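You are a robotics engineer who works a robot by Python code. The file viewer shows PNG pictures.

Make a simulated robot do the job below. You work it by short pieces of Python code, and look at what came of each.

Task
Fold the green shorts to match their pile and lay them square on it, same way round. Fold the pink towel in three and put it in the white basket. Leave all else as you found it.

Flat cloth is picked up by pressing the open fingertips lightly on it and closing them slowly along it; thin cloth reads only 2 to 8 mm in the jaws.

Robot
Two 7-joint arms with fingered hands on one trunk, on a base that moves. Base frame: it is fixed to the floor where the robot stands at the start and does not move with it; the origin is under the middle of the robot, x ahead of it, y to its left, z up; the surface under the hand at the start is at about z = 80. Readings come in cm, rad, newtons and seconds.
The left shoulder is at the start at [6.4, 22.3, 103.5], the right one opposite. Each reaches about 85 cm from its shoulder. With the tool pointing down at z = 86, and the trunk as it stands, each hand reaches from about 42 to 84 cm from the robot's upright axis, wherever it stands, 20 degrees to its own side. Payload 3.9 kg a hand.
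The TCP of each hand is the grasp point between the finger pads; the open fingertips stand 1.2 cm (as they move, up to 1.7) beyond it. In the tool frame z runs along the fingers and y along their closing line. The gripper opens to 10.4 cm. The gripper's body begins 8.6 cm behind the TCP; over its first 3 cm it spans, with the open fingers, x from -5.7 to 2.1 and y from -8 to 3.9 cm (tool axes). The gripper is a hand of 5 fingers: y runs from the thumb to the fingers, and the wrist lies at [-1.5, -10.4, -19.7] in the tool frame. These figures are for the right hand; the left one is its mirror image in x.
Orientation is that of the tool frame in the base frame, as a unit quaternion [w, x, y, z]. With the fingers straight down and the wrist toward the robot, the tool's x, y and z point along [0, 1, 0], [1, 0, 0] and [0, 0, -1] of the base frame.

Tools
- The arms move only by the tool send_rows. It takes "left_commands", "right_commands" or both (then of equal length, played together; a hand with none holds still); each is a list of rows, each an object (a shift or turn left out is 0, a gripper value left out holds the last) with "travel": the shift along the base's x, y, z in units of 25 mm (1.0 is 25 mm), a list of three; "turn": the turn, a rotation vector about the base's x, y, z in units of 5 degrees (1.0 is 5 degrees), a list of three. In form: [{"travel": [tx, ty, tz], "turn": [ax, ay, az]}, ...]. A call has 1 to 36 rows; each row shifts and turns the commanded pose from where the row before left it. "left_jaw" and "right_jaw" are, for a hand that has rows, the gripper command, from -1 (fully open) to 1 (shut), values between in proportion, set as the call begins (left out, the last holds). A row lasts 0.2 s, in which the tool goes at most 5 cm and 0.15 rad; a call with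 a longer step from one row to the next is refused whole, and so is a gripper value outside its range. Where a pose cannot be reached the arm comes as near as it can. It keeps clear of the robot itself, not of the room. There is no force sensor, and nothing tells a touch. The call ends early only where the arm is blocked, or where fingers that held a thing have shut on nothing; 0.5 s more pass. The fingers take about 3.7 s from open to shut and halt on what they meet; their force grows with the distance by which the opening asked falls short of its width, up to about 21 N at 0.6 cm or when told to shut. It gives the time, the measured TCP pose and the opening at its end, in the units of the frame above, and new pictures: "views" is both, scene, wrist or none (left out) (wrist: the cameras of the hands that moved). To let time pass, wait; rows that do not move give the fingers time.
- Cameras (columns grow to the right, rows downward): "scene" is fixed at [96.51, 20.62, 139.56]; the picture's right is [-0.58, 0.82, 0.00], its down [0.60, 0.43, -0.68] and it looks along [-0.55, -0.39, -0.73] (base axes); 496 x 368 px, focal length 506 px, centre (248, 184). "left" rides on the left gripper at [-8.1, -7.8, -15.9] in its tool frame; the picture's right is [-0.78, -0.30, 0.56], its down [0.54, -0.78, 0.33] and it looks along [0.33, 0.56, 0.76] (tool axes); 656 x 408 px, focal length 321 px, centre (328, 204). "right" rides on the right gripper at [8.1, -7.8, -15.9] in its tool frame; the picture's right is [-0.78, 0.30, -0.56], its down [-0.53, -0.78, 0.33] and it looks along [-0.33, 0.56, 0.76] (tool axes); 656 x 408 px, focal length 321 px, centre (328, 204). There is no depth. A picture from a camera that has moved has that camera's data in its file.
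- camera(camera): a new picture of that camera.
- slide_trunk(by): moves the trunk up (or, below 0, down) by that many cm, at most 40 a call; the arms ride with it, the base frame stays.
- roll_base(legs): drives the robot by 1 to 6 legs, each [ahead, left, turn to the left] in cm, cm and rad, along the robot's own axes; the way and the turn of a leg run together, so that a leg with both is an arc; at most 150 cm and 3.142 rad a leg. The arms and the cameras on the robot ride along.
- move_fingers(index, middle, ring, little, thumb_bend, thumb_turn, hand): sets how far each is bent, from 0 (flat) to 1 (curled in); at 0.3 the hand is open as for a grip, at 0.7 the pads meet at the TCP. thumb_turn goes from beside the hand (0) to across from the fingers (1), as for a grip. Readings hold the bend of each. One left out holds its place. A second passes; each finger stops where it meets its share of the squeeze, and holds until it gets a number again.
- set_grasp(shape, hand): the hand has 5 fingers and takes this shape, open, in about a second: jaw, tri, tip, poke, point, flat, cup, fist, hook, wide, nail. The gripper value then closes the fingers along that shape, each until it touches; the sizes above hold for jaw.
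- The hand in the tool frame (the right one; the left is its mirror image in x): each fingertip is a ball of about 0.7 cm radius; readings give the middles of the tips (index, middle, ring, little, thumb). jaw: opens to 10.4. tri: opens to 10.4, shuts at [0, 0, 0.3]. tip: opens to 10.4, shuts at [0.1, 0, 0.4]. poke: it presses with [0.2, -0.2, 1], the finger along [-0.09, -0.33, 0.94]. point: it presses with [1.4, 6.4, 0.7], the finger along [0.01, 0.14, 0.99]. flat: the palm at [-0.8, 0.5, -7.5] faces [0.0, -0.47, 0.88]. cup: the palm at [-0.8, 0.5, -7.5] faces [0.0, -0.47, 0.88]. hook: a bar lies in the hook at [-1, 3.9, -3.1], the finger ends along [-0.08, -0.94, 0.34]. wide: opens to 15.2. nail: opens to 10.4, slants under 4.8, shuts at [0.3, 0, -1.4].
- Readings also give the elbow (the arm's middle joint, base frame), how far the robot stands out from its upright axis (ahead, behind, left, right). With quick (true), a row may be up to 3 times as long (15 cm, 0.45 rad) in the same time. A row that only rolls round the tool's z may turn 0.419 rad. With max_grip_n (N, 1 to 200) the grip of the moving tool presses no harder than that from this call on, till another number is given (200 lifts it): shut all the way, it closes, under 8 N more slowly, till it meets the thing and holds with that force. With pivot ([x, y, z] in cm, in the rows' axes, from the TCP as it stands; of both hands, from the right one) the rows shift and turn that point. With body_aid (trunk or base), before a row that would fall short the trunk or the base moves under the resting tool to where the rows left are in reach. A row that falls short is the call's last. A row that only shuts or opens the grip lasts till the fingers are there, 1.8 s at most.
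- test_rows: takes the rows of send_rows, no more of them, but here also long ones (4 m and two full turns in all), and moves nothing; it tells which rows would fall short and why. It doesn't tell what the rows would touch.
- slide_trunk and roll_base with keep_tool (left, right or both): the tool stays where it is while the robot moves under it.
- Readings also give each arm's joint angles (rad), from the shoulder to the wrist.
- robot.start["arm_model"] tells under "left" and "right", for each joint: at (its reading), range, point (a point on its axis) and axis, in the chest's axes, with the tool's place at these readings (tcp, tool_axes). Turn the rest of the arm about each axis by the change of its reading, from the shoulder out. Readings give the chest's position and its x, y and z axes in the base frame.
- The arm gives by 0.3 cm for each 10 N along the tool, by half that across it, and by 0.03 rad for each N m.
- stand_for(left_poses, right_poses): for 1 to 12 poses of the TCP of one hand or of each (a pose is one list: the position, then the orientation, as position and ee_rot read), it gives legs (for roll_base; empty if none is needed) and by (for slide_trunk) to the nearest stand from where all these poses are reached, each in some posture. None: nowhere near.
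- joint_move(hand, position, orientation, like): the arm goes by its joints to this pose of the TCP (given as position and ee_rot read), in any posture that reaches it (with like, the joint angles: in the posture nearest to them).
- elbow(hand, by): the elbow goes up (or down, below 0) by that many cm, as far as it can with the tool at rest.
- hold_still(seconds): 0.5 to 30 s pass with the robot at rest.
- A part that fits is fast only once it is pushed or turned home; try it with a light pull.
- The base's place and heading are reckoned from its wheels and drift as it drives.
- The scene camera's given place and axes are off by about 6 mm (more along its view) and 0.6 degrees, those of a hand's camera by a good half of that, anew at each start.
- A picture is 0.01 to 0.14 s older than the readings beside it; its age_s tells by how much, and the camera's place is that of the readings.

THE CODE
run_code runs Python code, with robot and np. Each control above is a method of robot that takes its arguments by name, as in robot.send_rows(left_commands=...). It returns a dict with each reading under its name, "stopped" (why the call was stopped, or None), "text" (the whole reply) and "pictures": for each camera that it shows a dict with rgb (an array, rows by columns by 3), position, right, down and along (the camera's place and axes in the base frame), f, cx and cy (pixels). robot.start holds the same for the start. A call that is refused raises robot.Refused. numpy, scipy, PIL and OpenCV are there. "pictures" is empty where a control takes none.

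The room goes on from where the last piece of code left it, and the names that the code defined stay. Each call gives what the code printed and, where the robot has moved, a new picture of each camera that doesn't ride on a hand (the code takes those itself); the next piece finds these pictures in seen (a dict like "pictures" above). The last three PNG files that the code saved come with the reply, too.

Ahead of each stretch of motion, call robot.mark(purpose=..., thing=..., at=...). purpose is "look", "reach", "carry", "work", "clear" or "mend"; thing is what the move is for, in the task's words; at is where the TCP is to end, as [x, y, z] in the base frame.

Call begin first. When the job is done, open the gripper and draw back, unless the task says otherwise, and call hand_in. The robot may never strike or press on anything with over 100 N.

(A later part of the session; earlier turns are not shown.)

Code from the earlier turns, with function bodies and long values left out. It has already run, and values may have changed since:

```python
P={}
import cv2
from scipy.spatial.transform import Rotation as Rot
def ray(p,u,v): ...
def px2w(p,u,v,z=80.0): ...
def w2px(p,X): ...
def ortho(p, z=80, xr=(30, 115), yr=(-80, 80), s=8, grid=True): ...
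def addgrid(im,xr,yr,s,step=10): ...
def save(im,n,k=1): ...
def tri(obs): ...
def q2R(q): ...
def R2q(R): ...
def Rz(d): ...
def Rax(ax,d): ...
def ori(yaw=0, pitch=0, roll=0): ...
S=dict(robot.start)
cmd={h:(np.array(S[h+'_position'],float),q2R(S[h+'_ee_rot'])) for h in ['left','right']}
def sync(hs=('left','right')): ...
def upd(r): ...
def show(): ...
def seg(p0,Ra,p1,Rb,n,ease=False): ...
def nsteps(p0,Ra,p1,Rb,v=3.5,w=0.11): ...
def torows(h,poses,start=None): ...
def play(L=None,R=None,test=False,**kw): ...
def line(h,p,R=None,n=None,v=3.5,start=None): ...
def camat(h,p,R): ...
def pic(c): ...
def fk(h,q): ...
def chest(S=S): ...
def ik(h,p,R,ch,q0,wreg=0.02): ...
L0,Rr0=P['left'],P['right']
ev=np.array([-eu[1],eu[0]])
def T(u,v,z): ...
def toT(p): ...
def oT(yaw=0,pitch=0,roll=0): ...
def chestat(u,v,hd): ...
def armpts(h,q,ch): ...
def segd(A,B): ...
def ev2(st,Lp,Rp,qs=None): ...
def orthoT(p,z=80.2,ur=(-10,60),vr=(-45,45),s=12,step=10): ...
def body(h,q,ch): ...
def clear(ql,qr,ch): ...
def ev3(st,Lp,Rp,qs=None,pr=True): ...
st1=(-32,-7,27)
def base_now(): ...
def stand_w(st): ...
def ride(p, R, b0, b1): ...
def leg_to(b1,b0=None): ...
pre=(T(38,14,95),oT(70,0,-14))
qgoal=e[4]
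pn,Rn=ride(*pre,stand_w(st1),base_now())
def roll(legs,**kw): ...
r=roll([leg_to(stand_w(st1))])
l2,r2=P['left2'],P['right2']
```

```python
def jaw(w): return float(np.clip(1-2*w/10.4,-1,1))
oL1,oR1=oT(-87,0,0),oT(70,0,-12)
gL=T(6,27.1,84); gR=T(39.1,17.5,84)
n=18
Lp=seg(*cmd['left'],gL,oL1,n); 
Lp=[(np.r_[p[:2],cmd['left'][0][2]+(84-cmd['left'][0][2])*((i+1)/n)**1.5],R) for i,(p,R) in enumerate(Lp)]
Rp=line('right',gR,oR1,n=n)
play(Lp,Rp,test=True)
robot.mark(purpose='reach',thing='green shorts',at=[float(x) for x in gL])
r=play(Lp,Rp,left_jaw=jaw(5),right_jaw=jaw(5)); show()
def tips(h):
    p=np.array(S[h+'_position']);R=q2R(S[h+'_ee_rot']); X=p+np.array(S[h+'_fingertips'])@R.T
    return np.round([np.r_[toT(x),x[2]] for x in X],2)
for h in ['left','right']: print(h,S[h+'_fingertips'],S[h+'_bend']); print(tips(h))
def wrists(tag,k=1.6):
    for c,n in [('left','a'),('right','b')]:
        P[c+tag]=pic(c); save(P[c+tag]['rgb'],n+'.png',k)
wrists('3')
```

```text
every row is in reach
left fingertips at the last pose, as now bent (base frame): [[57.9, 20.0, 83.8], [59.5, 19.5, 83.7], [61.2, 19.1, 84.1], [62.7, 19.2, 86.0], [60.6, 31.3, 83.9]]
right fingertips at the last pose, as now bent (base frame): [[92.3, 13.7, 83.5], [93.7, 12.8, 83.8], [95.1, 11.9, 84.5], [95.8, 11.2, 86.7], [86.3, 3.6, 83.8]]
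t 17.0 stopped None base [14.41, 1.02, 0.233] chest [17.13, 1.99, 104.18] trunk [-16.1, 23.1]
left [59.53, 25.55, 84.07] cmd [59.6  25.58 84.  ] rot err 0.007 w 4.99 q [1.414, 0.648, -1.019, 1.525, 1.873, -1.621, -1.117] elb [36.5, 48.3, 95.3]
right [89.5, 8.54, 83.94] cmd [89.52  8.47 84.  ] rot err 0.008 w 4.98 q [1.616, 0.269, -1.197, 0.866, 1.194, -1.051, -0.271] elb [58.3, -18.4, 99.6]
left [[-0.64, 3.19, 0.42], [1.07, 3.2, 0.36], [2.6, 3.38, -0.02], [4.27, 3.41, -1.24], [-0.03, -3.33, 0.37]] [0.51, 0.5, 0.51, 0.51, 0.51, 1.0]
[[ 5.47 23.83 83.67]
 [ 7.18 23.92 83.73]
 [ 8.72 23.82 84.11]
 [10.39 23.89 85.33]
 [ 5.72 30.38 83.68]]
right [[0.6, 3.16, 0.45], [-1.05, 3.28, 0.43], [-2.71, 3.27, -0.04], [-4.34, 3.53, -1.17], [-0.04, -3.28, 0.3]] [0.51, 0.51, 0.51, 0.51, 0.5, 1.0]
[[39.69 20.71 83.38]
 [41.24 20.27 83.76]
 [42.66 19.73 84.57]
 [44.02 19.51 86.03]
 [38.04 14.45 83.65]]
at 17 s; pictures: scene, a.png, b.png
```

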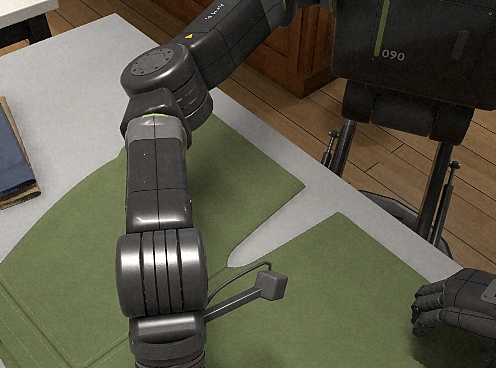

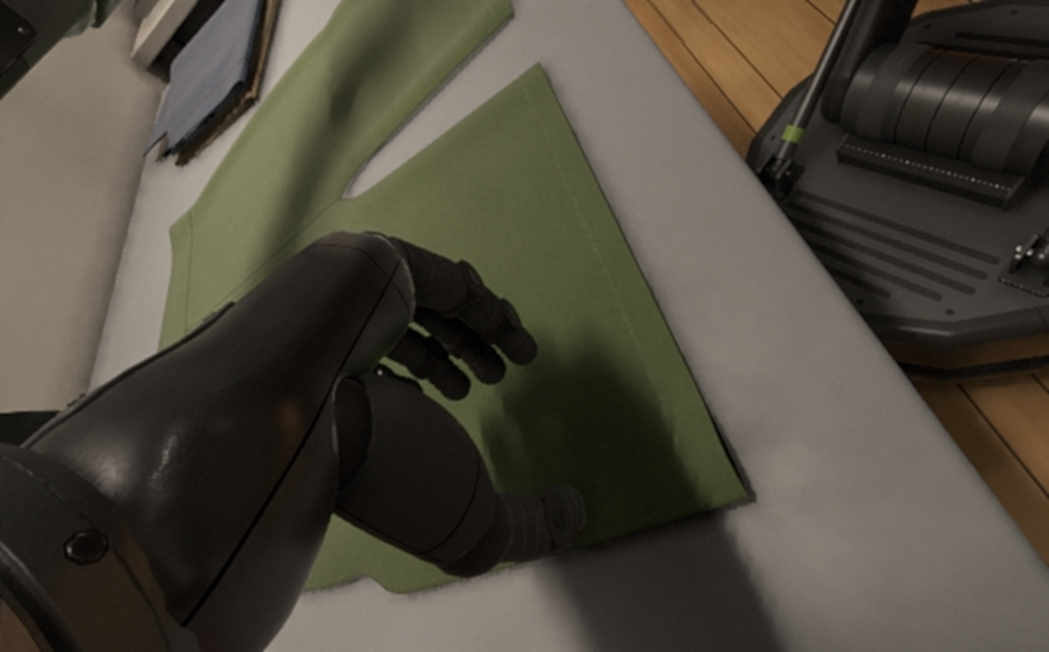

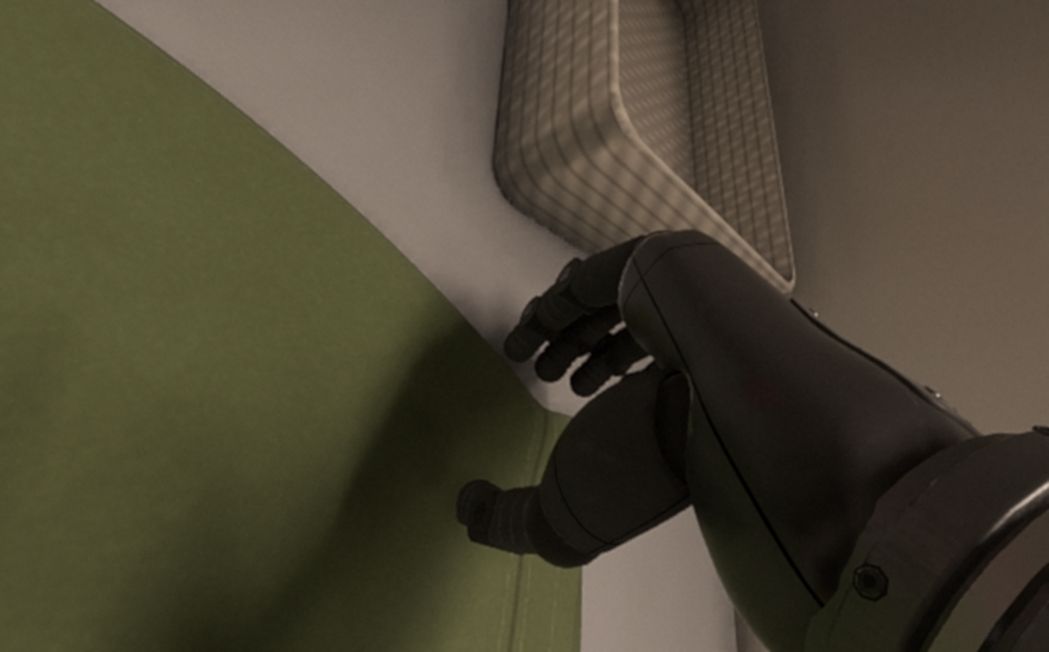

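```python
def orthoTips(p,h,ur,vr,s=25,z=80.2):
    im=orthoT(p,z=z,ur=ur,vr=vr,s=s,step=5)
    for t in tips(h): cv2.circle(im,(int((vr[1]-t[1])*s),int((ur[1]-t[0])*s)),int(0.7*s),(255,0,0),1)
    return im
a=orthoTips(P['left3'],'left',(-8,22),(15,40)); b=orthoTips(P['right3'],'right',(25,55),(8,33))
save(np.concatenate([a,b],1),'a.png')
l3,r3=P['left3'],P['right3']
for obs in [[(l3,750/1.6,499/1.6),(L0,315.5,391)],[(l3,539/1.6,63/1.6),(L0,611,367)],[(l3,343/1.6,197/1.6),(L0,557.5,152.5),(Rr0,118,55)],[(r3,547/1.6,411/1.6),(l2,856/1.6,45/1.6),(r2,433/1.6,371/1.6)]]:
    X,e=tri(obs); print(toT(X),X[2],e)
im=l3['rgb'][0:120,70:200].astype(float); save(np.clip(im*1.6,0,255).astype(np.uint8),'b.png',7)
```

```text
[ 0.4119298  31.76966847] 80.9491402817419 [array([ 1.7, -1.1]), array([-0.3, -0.9])]
[0.25333133 3.67050236] 80.3373875242206 [array([ 0.7, -0.8]), array([-0.8, -1.3])]
[1.91288529e+01 1.56547822e-02] 80.16347428346796 [array([-0.5,  0.7]), array([ 1.4, -0.3]), array([-1.3, -0. ])]
[44.44679937 19.28527368] 80.44339808382257 [array([ 0.7, -1.2]), array([1.2, 1.6]), array([1.6, 0.2])]
at 17 s; pictures: a.png, b.png
```

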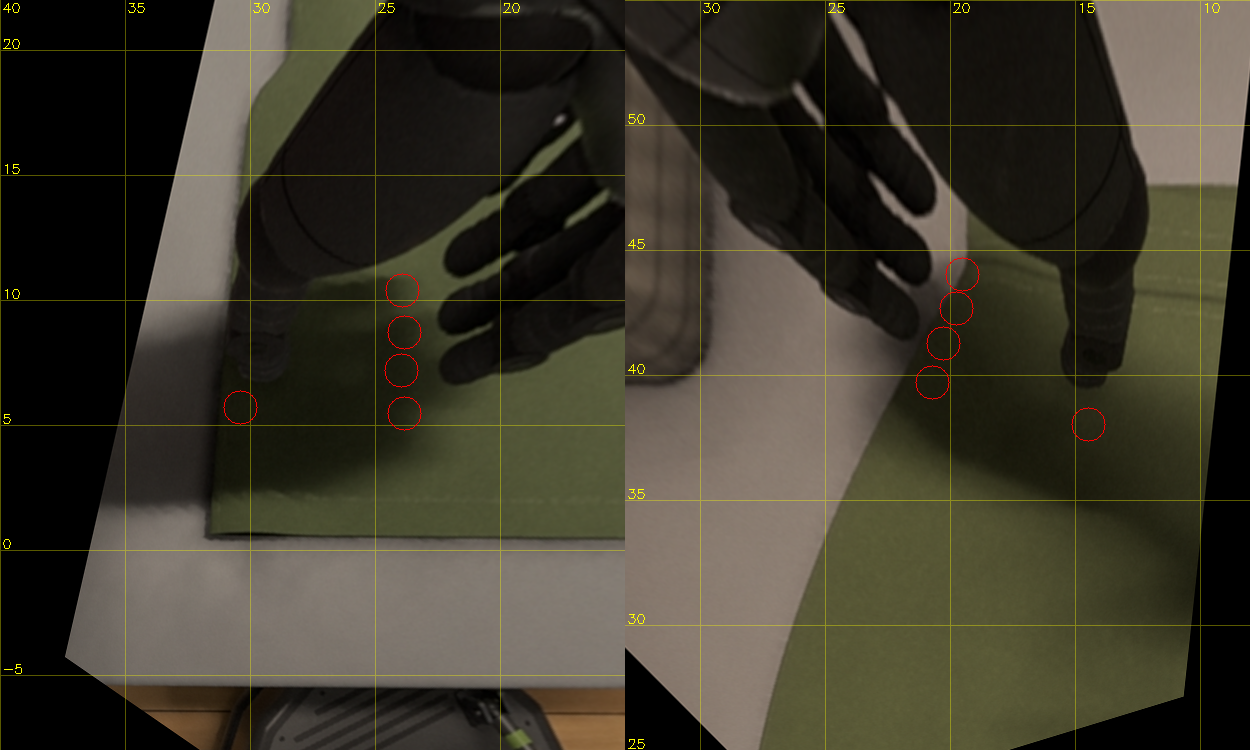

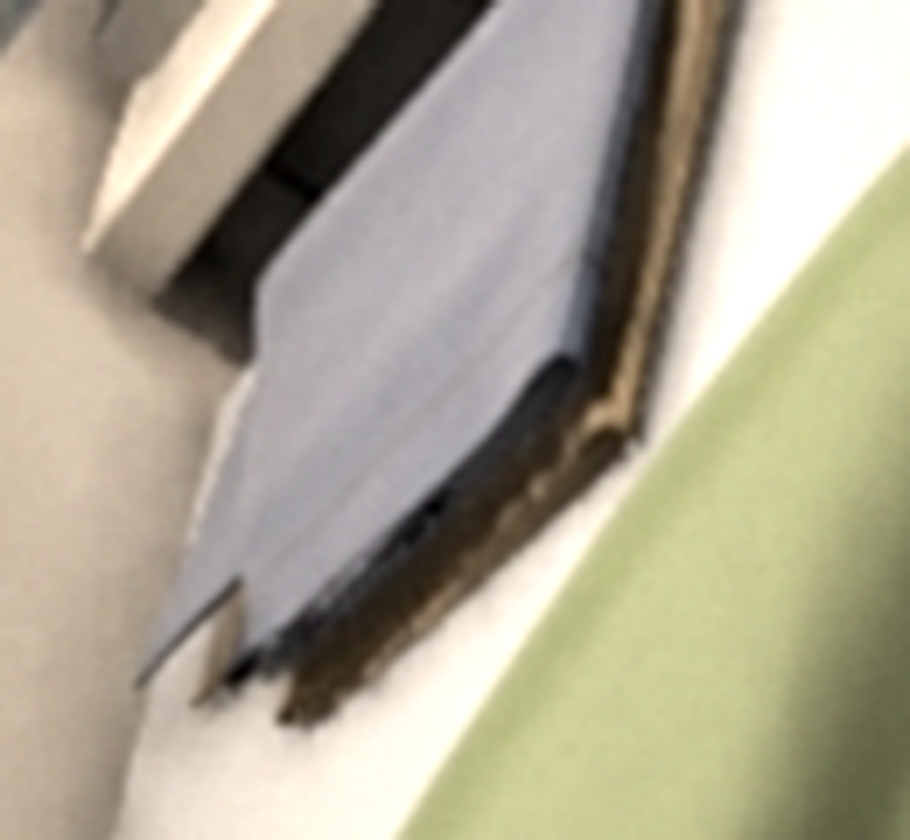

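```python
oR1=oT(70,2,-12)
gL=T(6,26.9,81.2); gR=T(39.1,17.4,81.25)
robot.mark(purpose='reach',thing='green shorts',at=[float(x) for x in gL])
r=play(line('left',gL,oL1,n=4),line('right',gR,oR1,n=4)); show()
for h in ['left','right']: print(h,S[h+'_fingertips'],S[h+'_bend']); print(tips(h))
```

```text
t 18.1 stopped None base [14.41, 1.02, 0.233] chest [17.06, 1.97, 104.2] trunk [-16.1, 23.1]
left [59.5, 25.39, 81.41] cmd [59.56 25.38 81.2 ] rot err 0.008 w 5.01 q [1.365, 0.646, -1.03, 1.522, 1.841, -1.587, -1.15] elb [36.1, 48.2, 94.0]
right [89.46, 8.42, 81.38] cmd [89.5   8.37 81.25] rot err 0.003 w 4.98 q [1.557, 0.291, -1.189, 0.895, 1.176, -0.984, -0.265] elb [58.1, -19.2, 97.8]
left [[-0.64, 3.19, 0.42], [1.1, 3.2, 0.42], [2.6, 3.38, -0.02], [4.27, 3.41, -1.24], [-0.03, -3.33, 0.37]] [0.51, 0.5, 0.51, 0.51, 0.51, 1.0]
[[ 5.49 23.67 81.01]
 [ 7.22 23.76 81.01]
 [ 8.73 23.67 81.45]
 [10.4  23.74 82.67]
 [ 5.72 30.21 81.02]]
right [[0.6, 3.16, 0.45], [-1.05, 3.28, 0.43], [-2.71, 3.27, -0.04], [-4.34, 3.53, -1.17], [-0.04, -3.28, 0.3]] [0.51, 0.51, 0.51, 0.51, 0.5, 1.0]
[[39.68 20.59 80.92]
 [41.23 20.14 81.28]
 [42.65 19.58 82.09]
 [44.   19.32 83.54]
 [38.02 14.34 80.99]]
at 18 s; pictures: scene
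```

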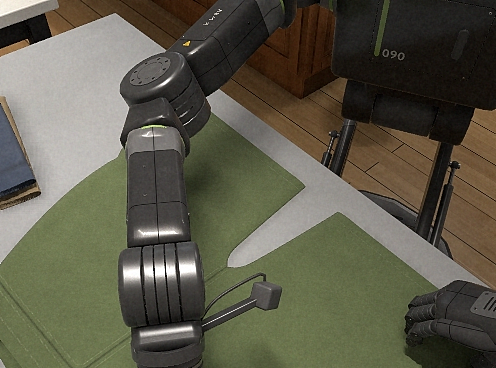

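```python
gL=T(6,26.9,80.9); gR=T(39.1,17.4,80.95)
r=play(line('left',gL,oL1,n=1),line('right',gR,oR1,n=1)); show()
for h in ['left','right']: print(h,S[h+'_fingertips'],S[h+'_bend']); print(tips(h)[[0,1,4]])
wrists('4')
```

```text
t 18.6 stopped None base [14.41, 1.02, 0.233] chest [16.97, 1.95, 104.21] trunk [-16.1, 23.1]
left [59.48, 25.35, 81.35] cmd [59.56 25.38 80.9 ] rot err 0.008 w 4.99 q [1.361, 0.646, -1.03, 1.52, 1.841, -1.585, -1.154] elb [36.1, 48.2, 93.9]
right [89.43, 8.45, 81.34] cmd [89.5   8.37 80.95] rot err 0.003 w 4.99 q [1.557, 0.288, -1.189, 0.888, 1.175, -0.984, -0.267] elb [58.1, -19.1, 97.8]
left [[-0.64, 3.19, 0.42], [1.1, 3.2, 0.42], [2.6, 3.38, -0.02], [4.27, 3.41, -1.24], [-0.03, -3.33, 0.37]] [0.51, 0.51, 0.51, 0.51, 0.5, 1.0]
[[ 5.47 23.62 80.95]
 [ 7.21 23.71 80.96]
 [ 5.72 30.17 80.95]]
right [[0.6, 3.16, 0.45], [-1.05, 3.28, 0.43], [-2.71, 3.27, -0.04], [-4.34, 3.53, -1.17], [-0.11, -3.23, 0.27]] [0.51, 0.51, 0.51, 0.51, 0.5, 1.0]
[[39.65 20.62 80.88]
 [41.2  20.16 81.24]
 [38.06 14.38 80.99]]
at 19 s; pictures: scene, a.png, b.png
```

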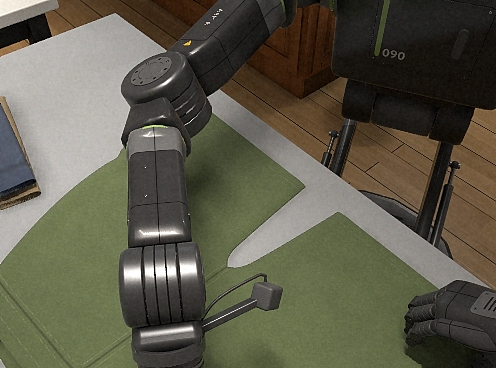

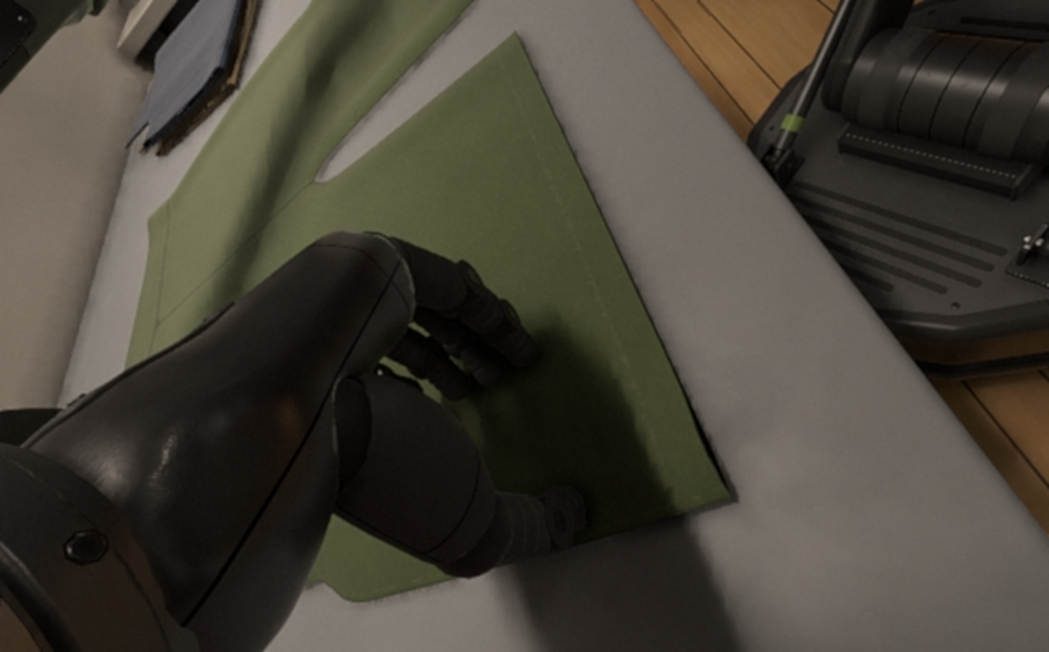

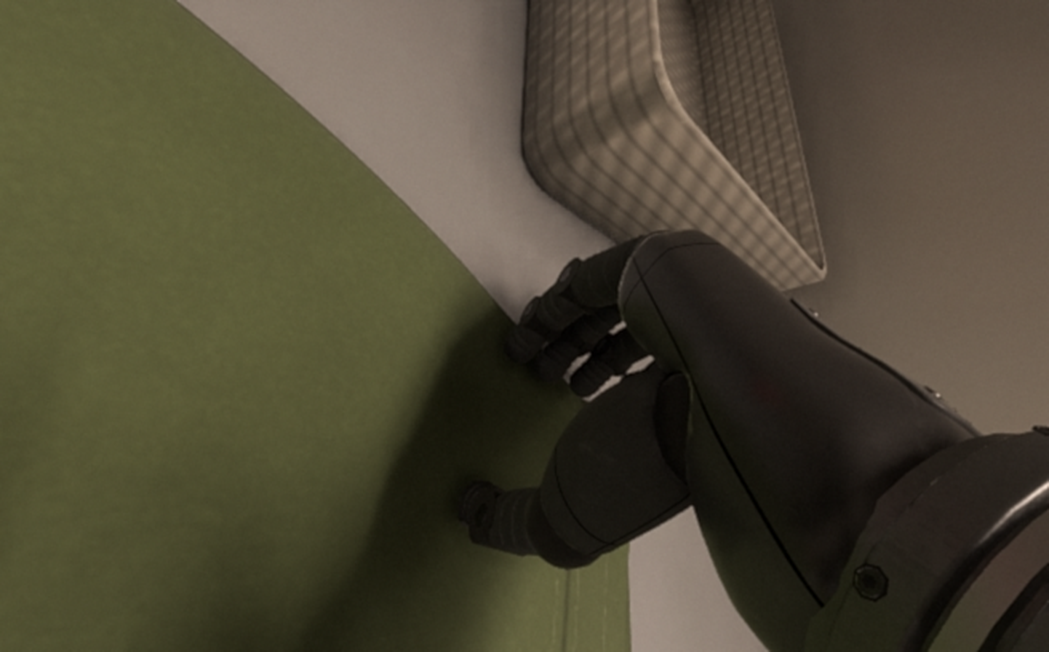

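```python
yL=oL1[:,1].copy(); yL[2]=0; yR=oR1[:,1].copy(); yR[2]=0
gL2=T(6,26.9,81.05)+yL*2.0; gR2=T(39.1,17.4,81.05)-yR*2.0
robot.mark(purpose='work',thing='green shorts',at=[float(x) for x in gL2])
Lp=seg(*cmd['left'],gL2,oL1,8); Rp=seg(*cmd['right'],gR2,oR1,8)
r=play(Lp+[Lp[-1]]*4,Rp+[Rp[-1]]*4,left_jaw=1,right_jaw=1); show()
for h in ['left','right']: print(h,S[h+'_fingertips'],S[h+'_bend']); print(tips(h)[[0,1,4]])
wrists('5')
```

```text
t 21.5 stopped None base [14.41, 1.02, 0.233] chest [17.04, 1.93, 104.09] trunk [-16.1, 23.1]
left [59.18, 23.32, 81.47] cmd [59.19 23.42 81.05] rot err 0.008 w 0.0 q [1.363, 0.623, -1.031, 1.56, 1.826, -1.564, -1.098] elb [36.7, 47.6, 93.6]
right [88.35, 6.83, 81.43] cmd [88.39  6.7  81.05] rot err 0.004 w 0.0 q [1.553, 0.375, -1.222, 1.021, 1.185, -0.986, -0.206] elb [58.0, -21.9, 97.6]
left [[-0.51, 0.5, 0.57], [1.08, 0.44, 0.36], [2.78, -0.07, -0.02], [4.32, 0.17, -1.2], [0.06, -1.14, 0.32]] [0.68, 0.71, 0.71, 0.72, 0.69, 1.0]
[[ 5.64 24.27 80.9 ]
 [ 7.22 24.42 81.12]
 [ 6.12 25.94 81.14]]
right [[0.7, 0.42, 0.39], [-1.27, 0.36, 0.53], [-2.75, 0.0, 0.03], [-4.32, 0.21, -1.15], [0.05, -1.1, 0.38]] [0.7, 0.7, 0.71, 0.72, 0.69, 1.0]
[[37.93 16.26 80.92]
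 [39.75 15.52 81.19]
 [38.   14.61 81.01]]
at 22 s; pictures: scene, a.png, b.png
```

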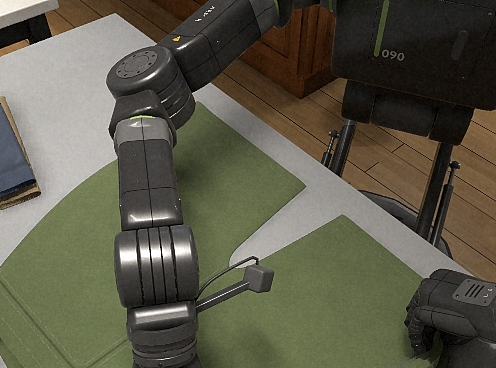

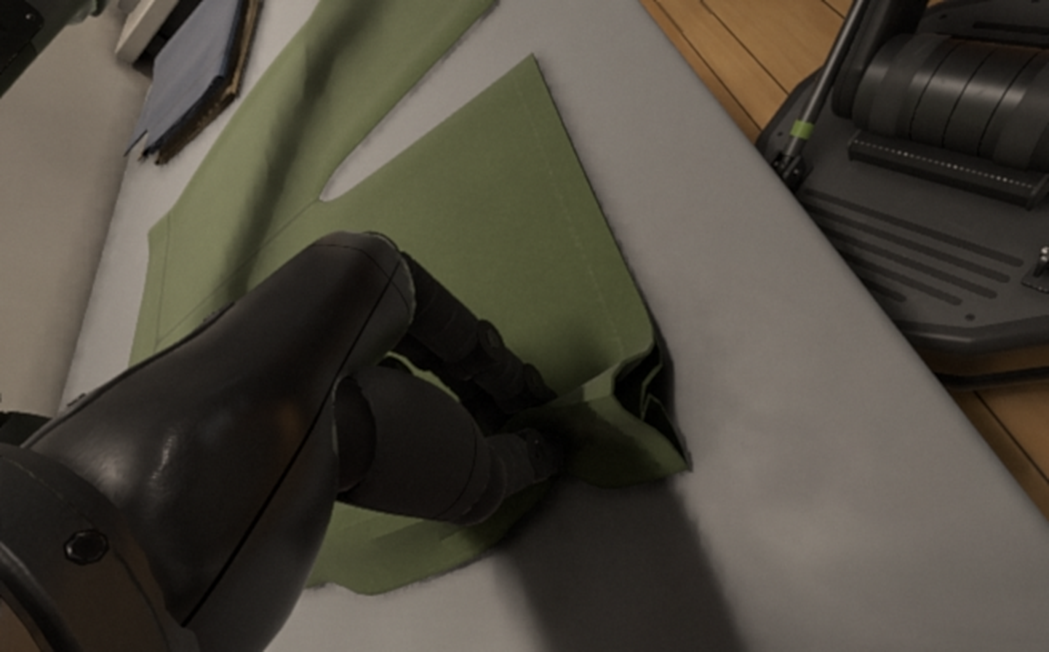

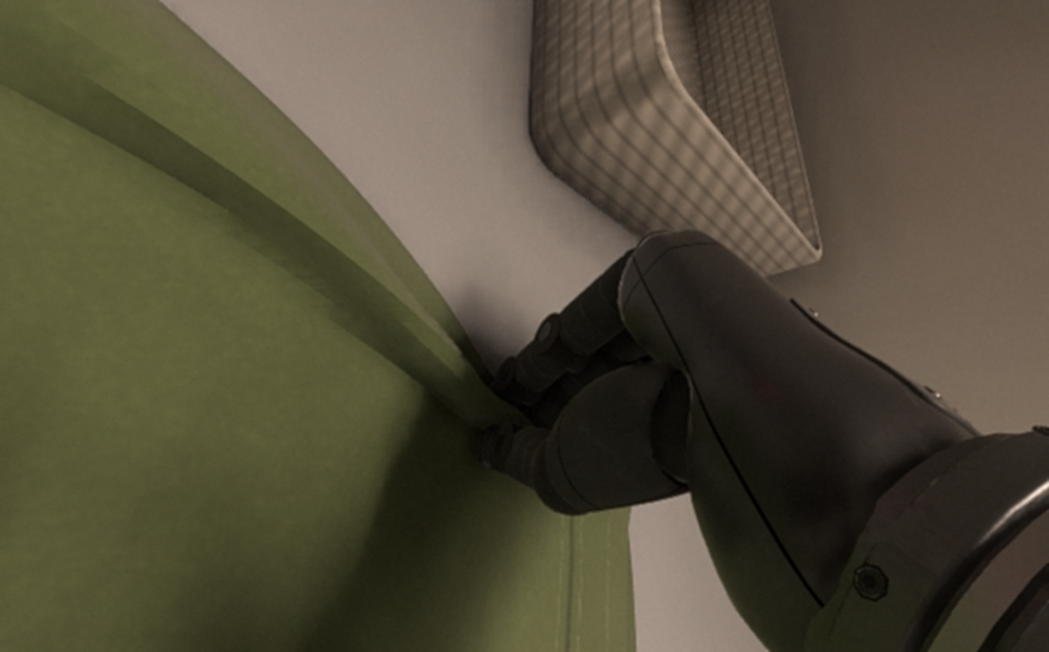

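```python
def spline(h,way,n):
    # smooth path through way points [(p,R),...] from the commanded pose
    from scipy.interpolate import CubicSpline,PchipInterpolator
    from scipy.spatial.transform import Slerp
    ps=np.array([cmd[h][0]]+[np.asarray(w[0],float) for w in way]); Rs=Rot.from_matrix([cmd[h][1]]+[w[1] for w in way])
    d=np.r_[0,np.cumsum(np.linalg.norm(np.diff(ps,axis=0),axis=1)+1e-3)]; d/=d[-1]
    f=PchipInterpolator(d,ps); sl=Slerp(d,Rs)
    ts=np.arange(1,n+1)/n; ts=np.clip(0.5*ts+0.5*(3*ts**2-2*ts**3),0,1)
    return [(f(t),sl(t).as_matrix()) for t in ts]
def knots(h,way,ns):
    # smooth path with ns[i] rows to way point i (keeps two hands in step)
    from scipy.interpolate import PchipInterpolator
    from scipy.spatial.transform import Slerp
    ps=np.array([cmd[h][0]]+[np.asarray(w[0],float) for w in way]); Rs=Rot.from_matrix([cmd[h][1]]+[w[1] for w in way])
    d=np.r_[0,np.cumsum(ns)].astype(float); f=PchipInterpolator(d,ps); sl=Slerp(d,Rs)
    return [(f(t),sl(t).as_matrix()) for t in np.arange(1,d[-1]+1)]
s=seen['scene']; 
for k,uv in {'L hem in':(342,214),'R hem in':(305,186),'R hem out':(198.5,100)}.items(): print(k,toT(px2w(s,*uv,80.2)))
print(toT(px2w(P['left5'],320/1.6,200/1.6,80.2)),toT(px2w(P['left4'],315/1.6,182/1.6,80.2)))
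Lw=[(T(6,23.6,85),oT(-87,0,0)),(T(6,11.5,95),oT(-87,-6,0))]
Rw=[(T(38.4,14.6,84),oT(72,4,-12)),(T(38.4,8.5,88.5),oT(78,14,-12))]
Lp,Rp=knots('left',Lw,[4,8]),knots('right',Rw,[4,8])
play(Lp,Rp,test=True)
robot.mark(purpose='work',thing='green shorts',at=[float(x) for x in Lw[-1][0]])
r=play(Lp,Rp); show()
for h in ['left','right']: print(h,S[h+'_fingertips'],S[h+'_bend'])
wrists('6')
```

```text
L hem in [0.310575   3.53770159]
R hem in [ 0.43058276 -4.20418803]
R hem out [ -0.12909149 -32.9607985 ]
[18.82639686  0.40651895] [19.02092537  0.14965802]
every row is in reach
left fingertips at the last pose, as now bent (base frame): [[55.1, 10.1, 94.7], [56.8, 9.8, 94.7], [58.6, 9.8, 95.0], [60.0, 9.2, 96.3], [56.0, 11.5, 94.8]]
right fingertips at the last pose, as now bent (base frame): [[86.5, 0.6, 88.0], [88.2, -0.3, 88.3], [89.1, -1.3, 88.9], [90.2, -2.1, 90.5], [86.4, -1.0, 87.8]]
t 25.0 stopped None base [14.41, 1.02, 0.233] chest [17.11, 1.83, 104.22] trunk [-16.1, 23.1]
left [55.85, 10.24, 95.18] cmd [55.94 10.42 95.  ] rot err 0.006 w 0.0 q [1.676, 0.34, -1.058, 1.672, 1.868, -1.618, -0.592] elb [44.0, 40.7, 101.9]
right [86.74, -0.2, 88.44] cmd [86.72 -0.12 88.5 ] rot err 0.004 w 0.0 q [1.487, 0.672, -1.042, 1.316, 1.396, -0.949, -0.417] elb [55.4, -31.5, 97.4]
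left [[-0.71, 0.33, 0.45], [1.08, 0.39, 0.56], [2.76, 0.0, -0.03], [4.32, 0.17, -1.2], [0.03, -0.93, 0.4]] [0.69, 0.7, 0.72, 0.72, 0.7, 1.0]
right [[0.6, 0.37, 0.46], [-1.3, 0.33, 0.53], [-2.75, 0.0, 0.03], [-4.32, 0.21, -1.15], [-0.02, -0.96, 0.41]] [0.69, 0.7, 0.72, 0.72, 0.69, 1.0]
at 26 s; pictures: scene, a.png, b.png
```

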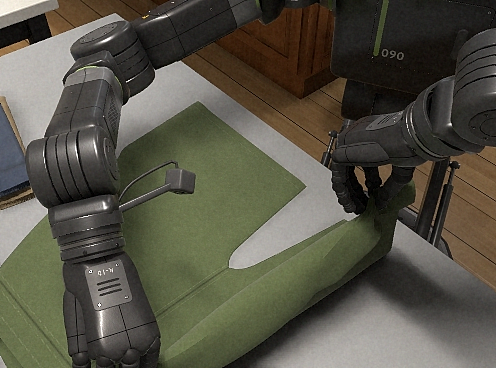

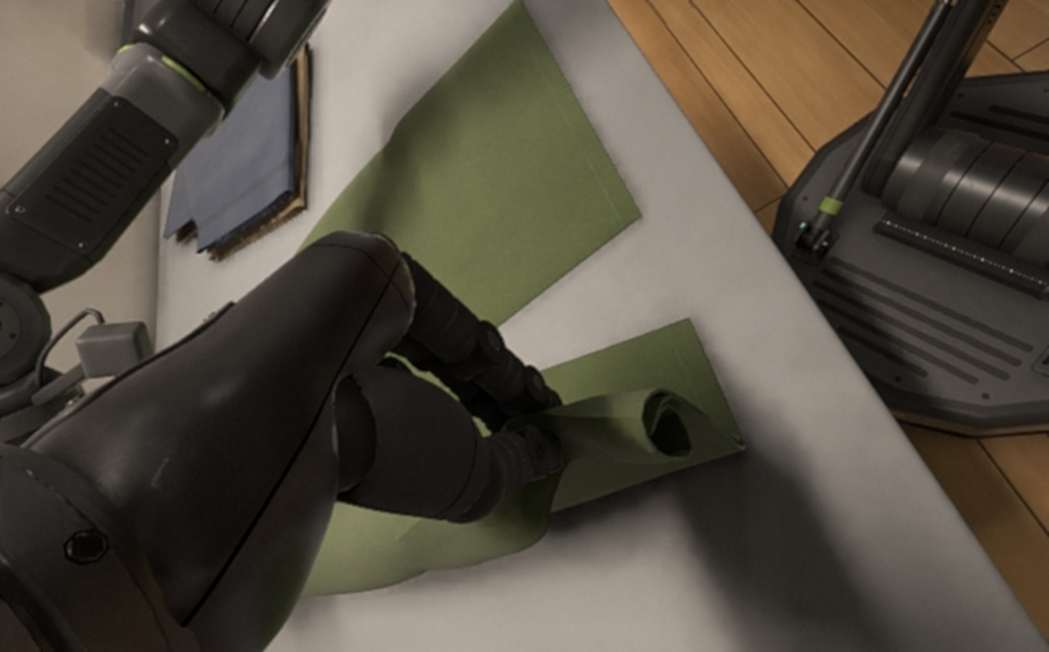

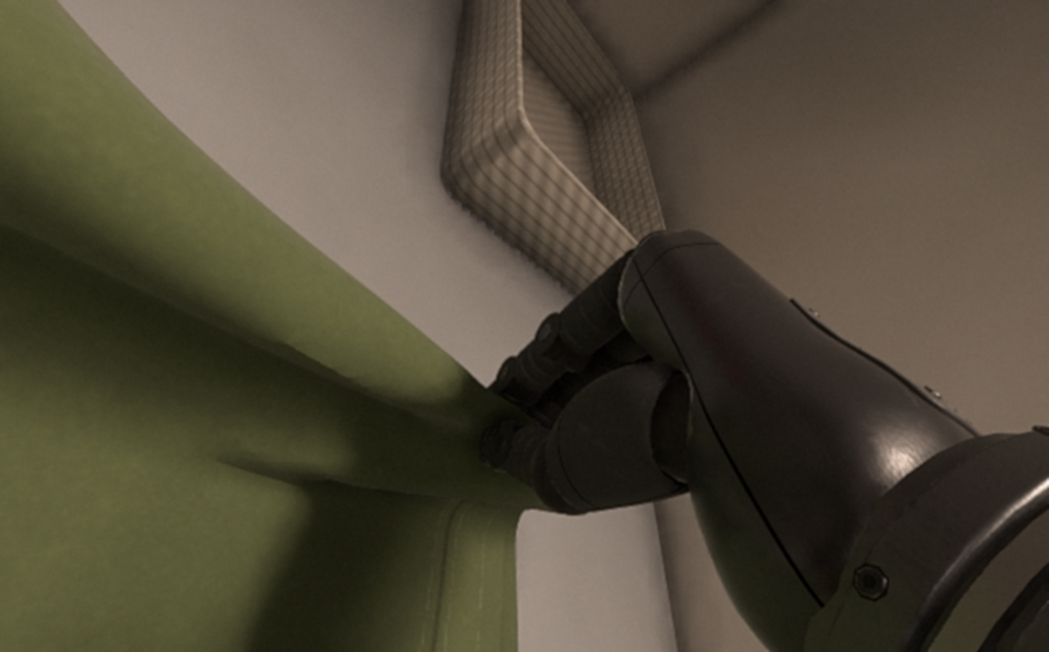

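```python
b=base_now(); b1=b.copy(); b1[:2]+=-18*ev
robot.mark(purpose='work',thing='green shorts',at=[float(x) for x in T(6,-6.5,95)])
r=roll([leg_to(b1)]); show(); print(b1, toT(S['left_position']),toT(S['right_position']))
wrists('7')
```

```text
roll took 2.8999999999999986 None
t 27.9 stopped None base [9.66, -16.02, 0.224] chest [12.67, -15.64, 104.23] trunk [-16.2, 23.0]
left [51.41, -7.26, 95.14] cmd [51.41 -7.26 95.14] rot err 0.000 w 0.0 q [1.674, 0.342, -1.058, 1.674, 1.868, -1.618, -0.592] elb [39.6, 23.3, 101.8]
right [82.28, -17.79, 88.45] cmd [ 82.28 -17.79  88.45] rot err 0.000 w 0.0 q [1.487, 0.672, -1.04, 1.318, 1.395, -0.949, -0.417] elb [50.9, -49.0, 97.4]
[ 10.17744196 -16.47529801   0.233     ] [ 5.75753773 -6.74529164] [38.23802027 -9.72120395]
at 28 s; pictures: scene, a.png, b.png
```

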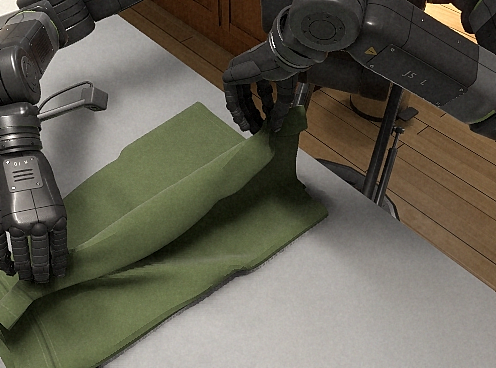

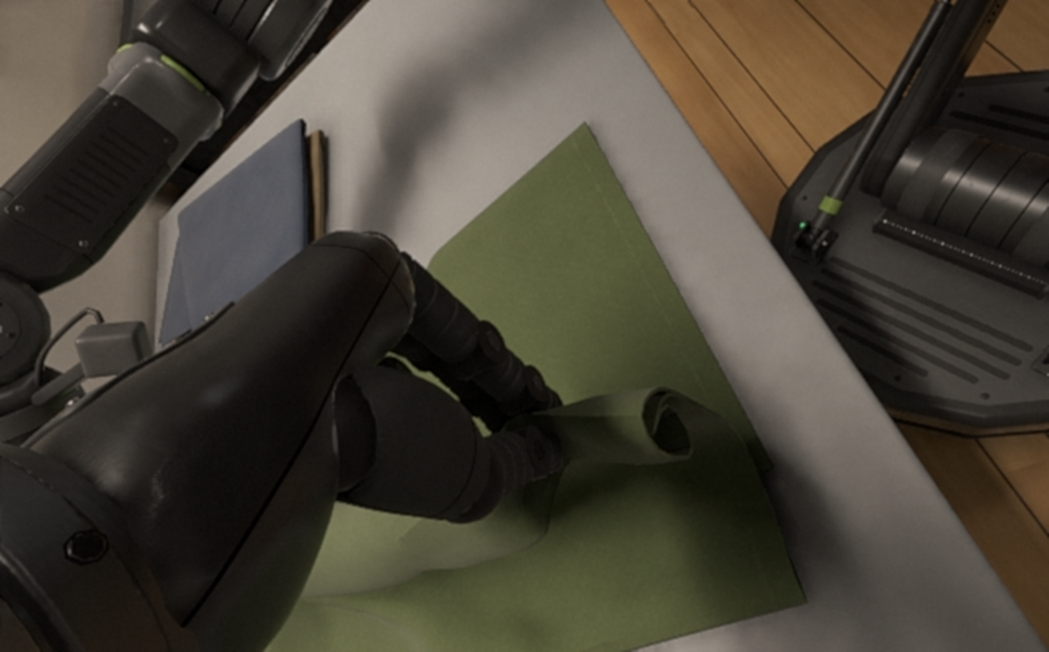

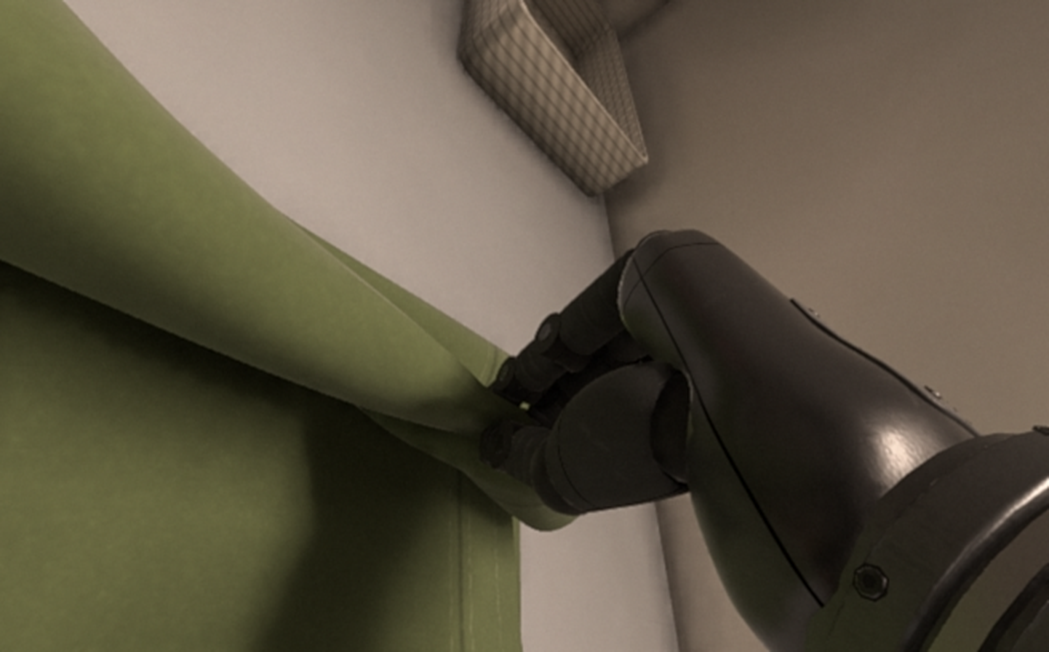

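```python
s=seen['scene']
a=orthoT(s,ur=(-8,55),vr=(-40,12),s=12,step=5); b=orthoT(P['left7'],ur=(-8,55),vr=(-40,12),s=12,step=5)
save(np.concatenate([a,b],1),'a.png'); save(s['rgb'],'b.png',2.5)
print(toT(px2w(P['left7'],585/1.6,122/1.6,80.2)),toT(px2w(P['left6'],524/1.6,0/1.6,80.2)),toT(px2w(P['left6'],641/1.6,216/1.6,80.2)),toT(px2w(P['left7'],806/1.6,602/1.6,80.2)))
```

```text
[  0.15702348 -31.59902733] [ -0.12760765 -30.83947558] [ 0.17523569 -3.35102124] [2.12607922 3.14876414]
at 28 s; pictures: a.png, b.png
```

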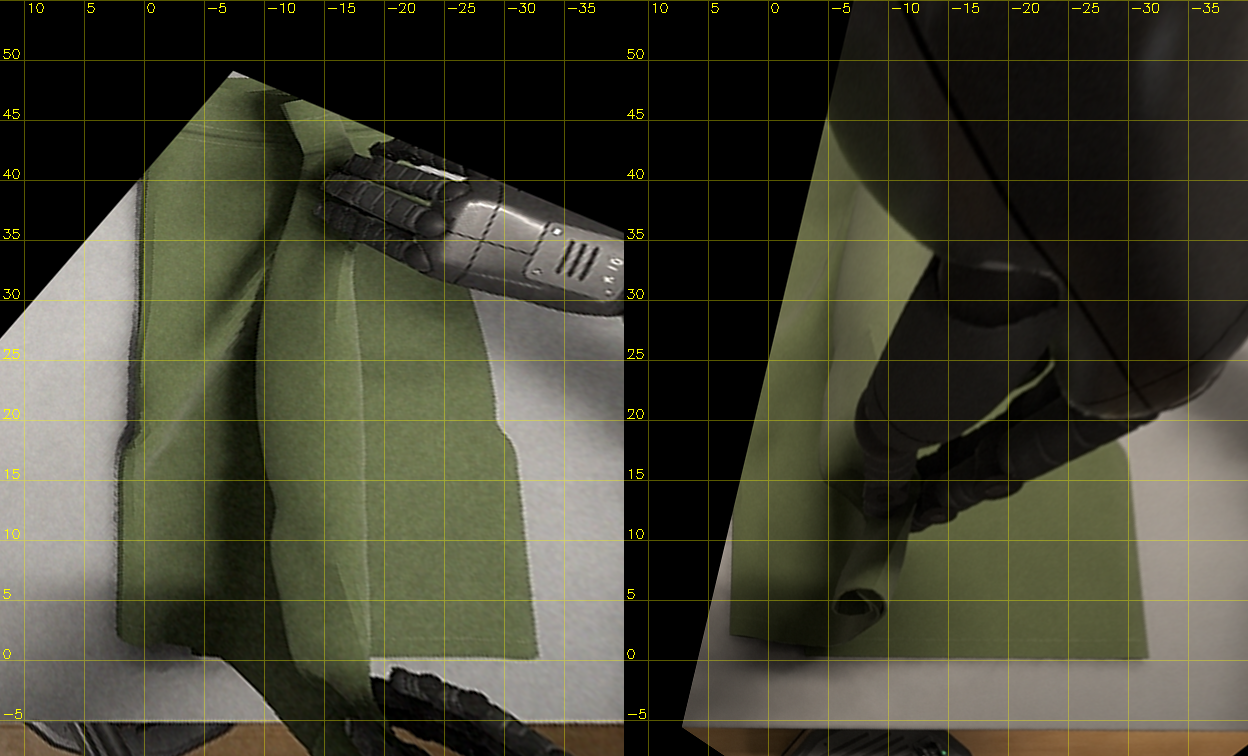

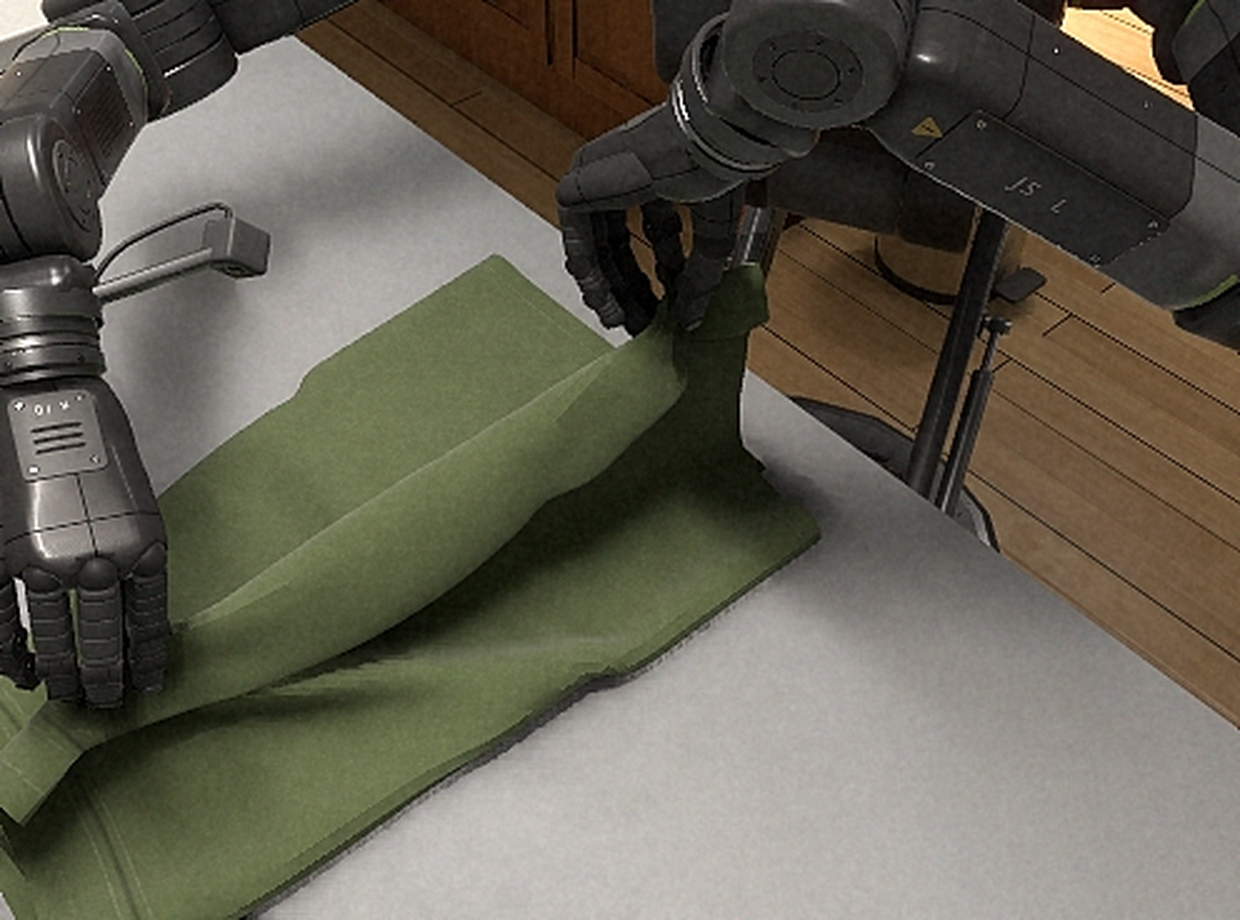

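```python
def sim(Lp=None,Rp=None,every=3):
    ch=chest(); q={h:np.array(S[h+'_joint angles']) for h in ('left','right')}
    n=len(Lp or Rp); out=[]
    for i in list(range(every-1,n-1,every))+[n-1]:
        s_=''
        for h,pp in (('left',Lp),('right',Rp)):
            if pp:
                q[h],e=ik(h,*pp[i],ch,q[h],wreg=0.05); A=armpts(h,q[h],ch)
                s_+=' %s err %.1f elb %s wr %s'%(h[0],e,np.round(np.r_[toT(A[1]),A[1][2]]),np.round(np.r_[toT(A[2]),A[2][2]]))
        print(i,s_,'clr %.1f'%clear(q['left'],q['right'],ch))
    return q
Lw=[(T(5.9,-16,90.5),oT(-88,-14,0)),(T(5.9,-22.3,84.3),oT(-89,-24,0))]
Rw=[(T(38.3,-11.8,86.5),oT(82,24,-12)),(T(38.4,-13.5,84),oT(86,32,-12))]
Lp,Rp=knots('left',Lw,[6,6]),knots('right',Rw,[6,6])
play(Lp,Rp,test=True); sim(Lp,Rp)
```

```text
every row is in reach
left fingertips at the last pose, as now bent (base frame): [[47.2, -22.3, 83.8], [48.9, -22.7, 83.7], [50.6, -22.9, 84.3], [51.9, -23.9, 85.3], [48.1, -21.3, 84.4]]
right fingertips at the last pose, as now bent (base frame): [[81.3, -20.5, 83.7], [83.0, -21.3, 84.0], [84.0, -22.4, 84.4], [85.0, -23.4, 85.9], [81.4, -22.0, 83.2]]
2  l err 0.0 elb [-10.  17. 102.] wr [  7.  -5. 114.] r err 0.0 elb [ 14. -49.  96.] wr [ 33. -26. 103.] clr 12.0
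5  l err 0.0 elb [ -8.  14. 102.] wr [  7. -11. 112.] r err 0.0 elb [ 13. -51.  94.] wr [ 33. -29. 100.] clr 11.4
8  l err 0.0 elb [ -6.  10. 102.] wr [  7. -16. 110.] r err 0.0 elb [ 13. -52.  92.] wr [ 34. -31.  98.] clr 11.0
11  l err 0.0 elb [ -5.   6. 101.] wr [  7. -21. 107.] r err 0.0 elb [ 12. -52.  90.] wr [ 34. -33.  95.] clr 11.1
at 28 s; pictures: scene
```

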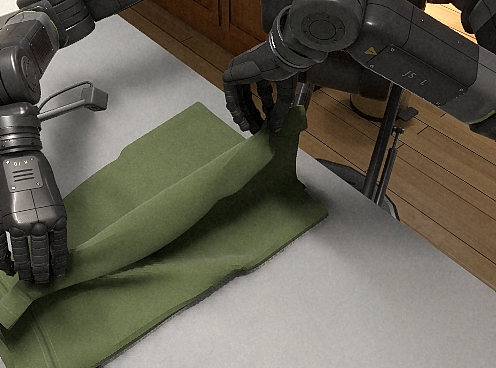

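```python
robot.mark(purpose='work',thing='green shorts',at=[float(x) for x in Lw[-1][0]])
r=play(Lp[:8],Rp[:8]); show()
if S['right_elbow'][2]>91.5 and not r['stopped']:
    r=play(Lp[8:],Rp[8:]); show()
wrists('8')
s=pic('scene'); save(orthoT(s,ur=(-8,55),vr=(-40,12),s=14,step=5,z=80.6),'c.png')
```

```text
t 31.1 stopped None base [9.66, -16.03, 0.226] chest [12.69, -15.67, 104.22] trunk [-16.2, 23.0]
left [48.83, -18.54, 88.58] cmd [ 48.82 -18.61  88.62] rot err 0.002 w 0.0 q [1.686, 0.017, -1.269, 1.642, 1.648, -1.559, -0.384] elb [43.3, 13.2, 101.8]
right [81.73, -20.24, 85.7] cmd [ 81.74 -20.42  85.73] rot err 0.005 w 0.0 q [1.257, 0.77, -0.874, 1.353, 1.67, -0.77, -0.782] elb [47.8, -52.5, 92.8]
t 32.3 stopped None base [9.66, -16.03, 0.226] chest [12.69, -15.71, 104.21] trunk [-16.2, 23.0]
left [47.84, -22.32, 84.26] cmd [ 47.89 -22.41  84.3 ] rot err 0.005 w 0.0 q [1.838, -0.119, -1.546, 1.562, 1.721, -1.375, -0.342] elb [43.8, 8.7, 106.1]
right [81.54, -21.28, 84.04] cmd [ 81.55 -21.5   84.  ] rot err 0.007 w 0.0 q [1.145, 0.77, -0.771, 1.316, 1.836, -0.754, -1.018] elb [46.5, -52.8, 90.6]
at 32 s; pictures: scene, a.png, b.png, c.png
```

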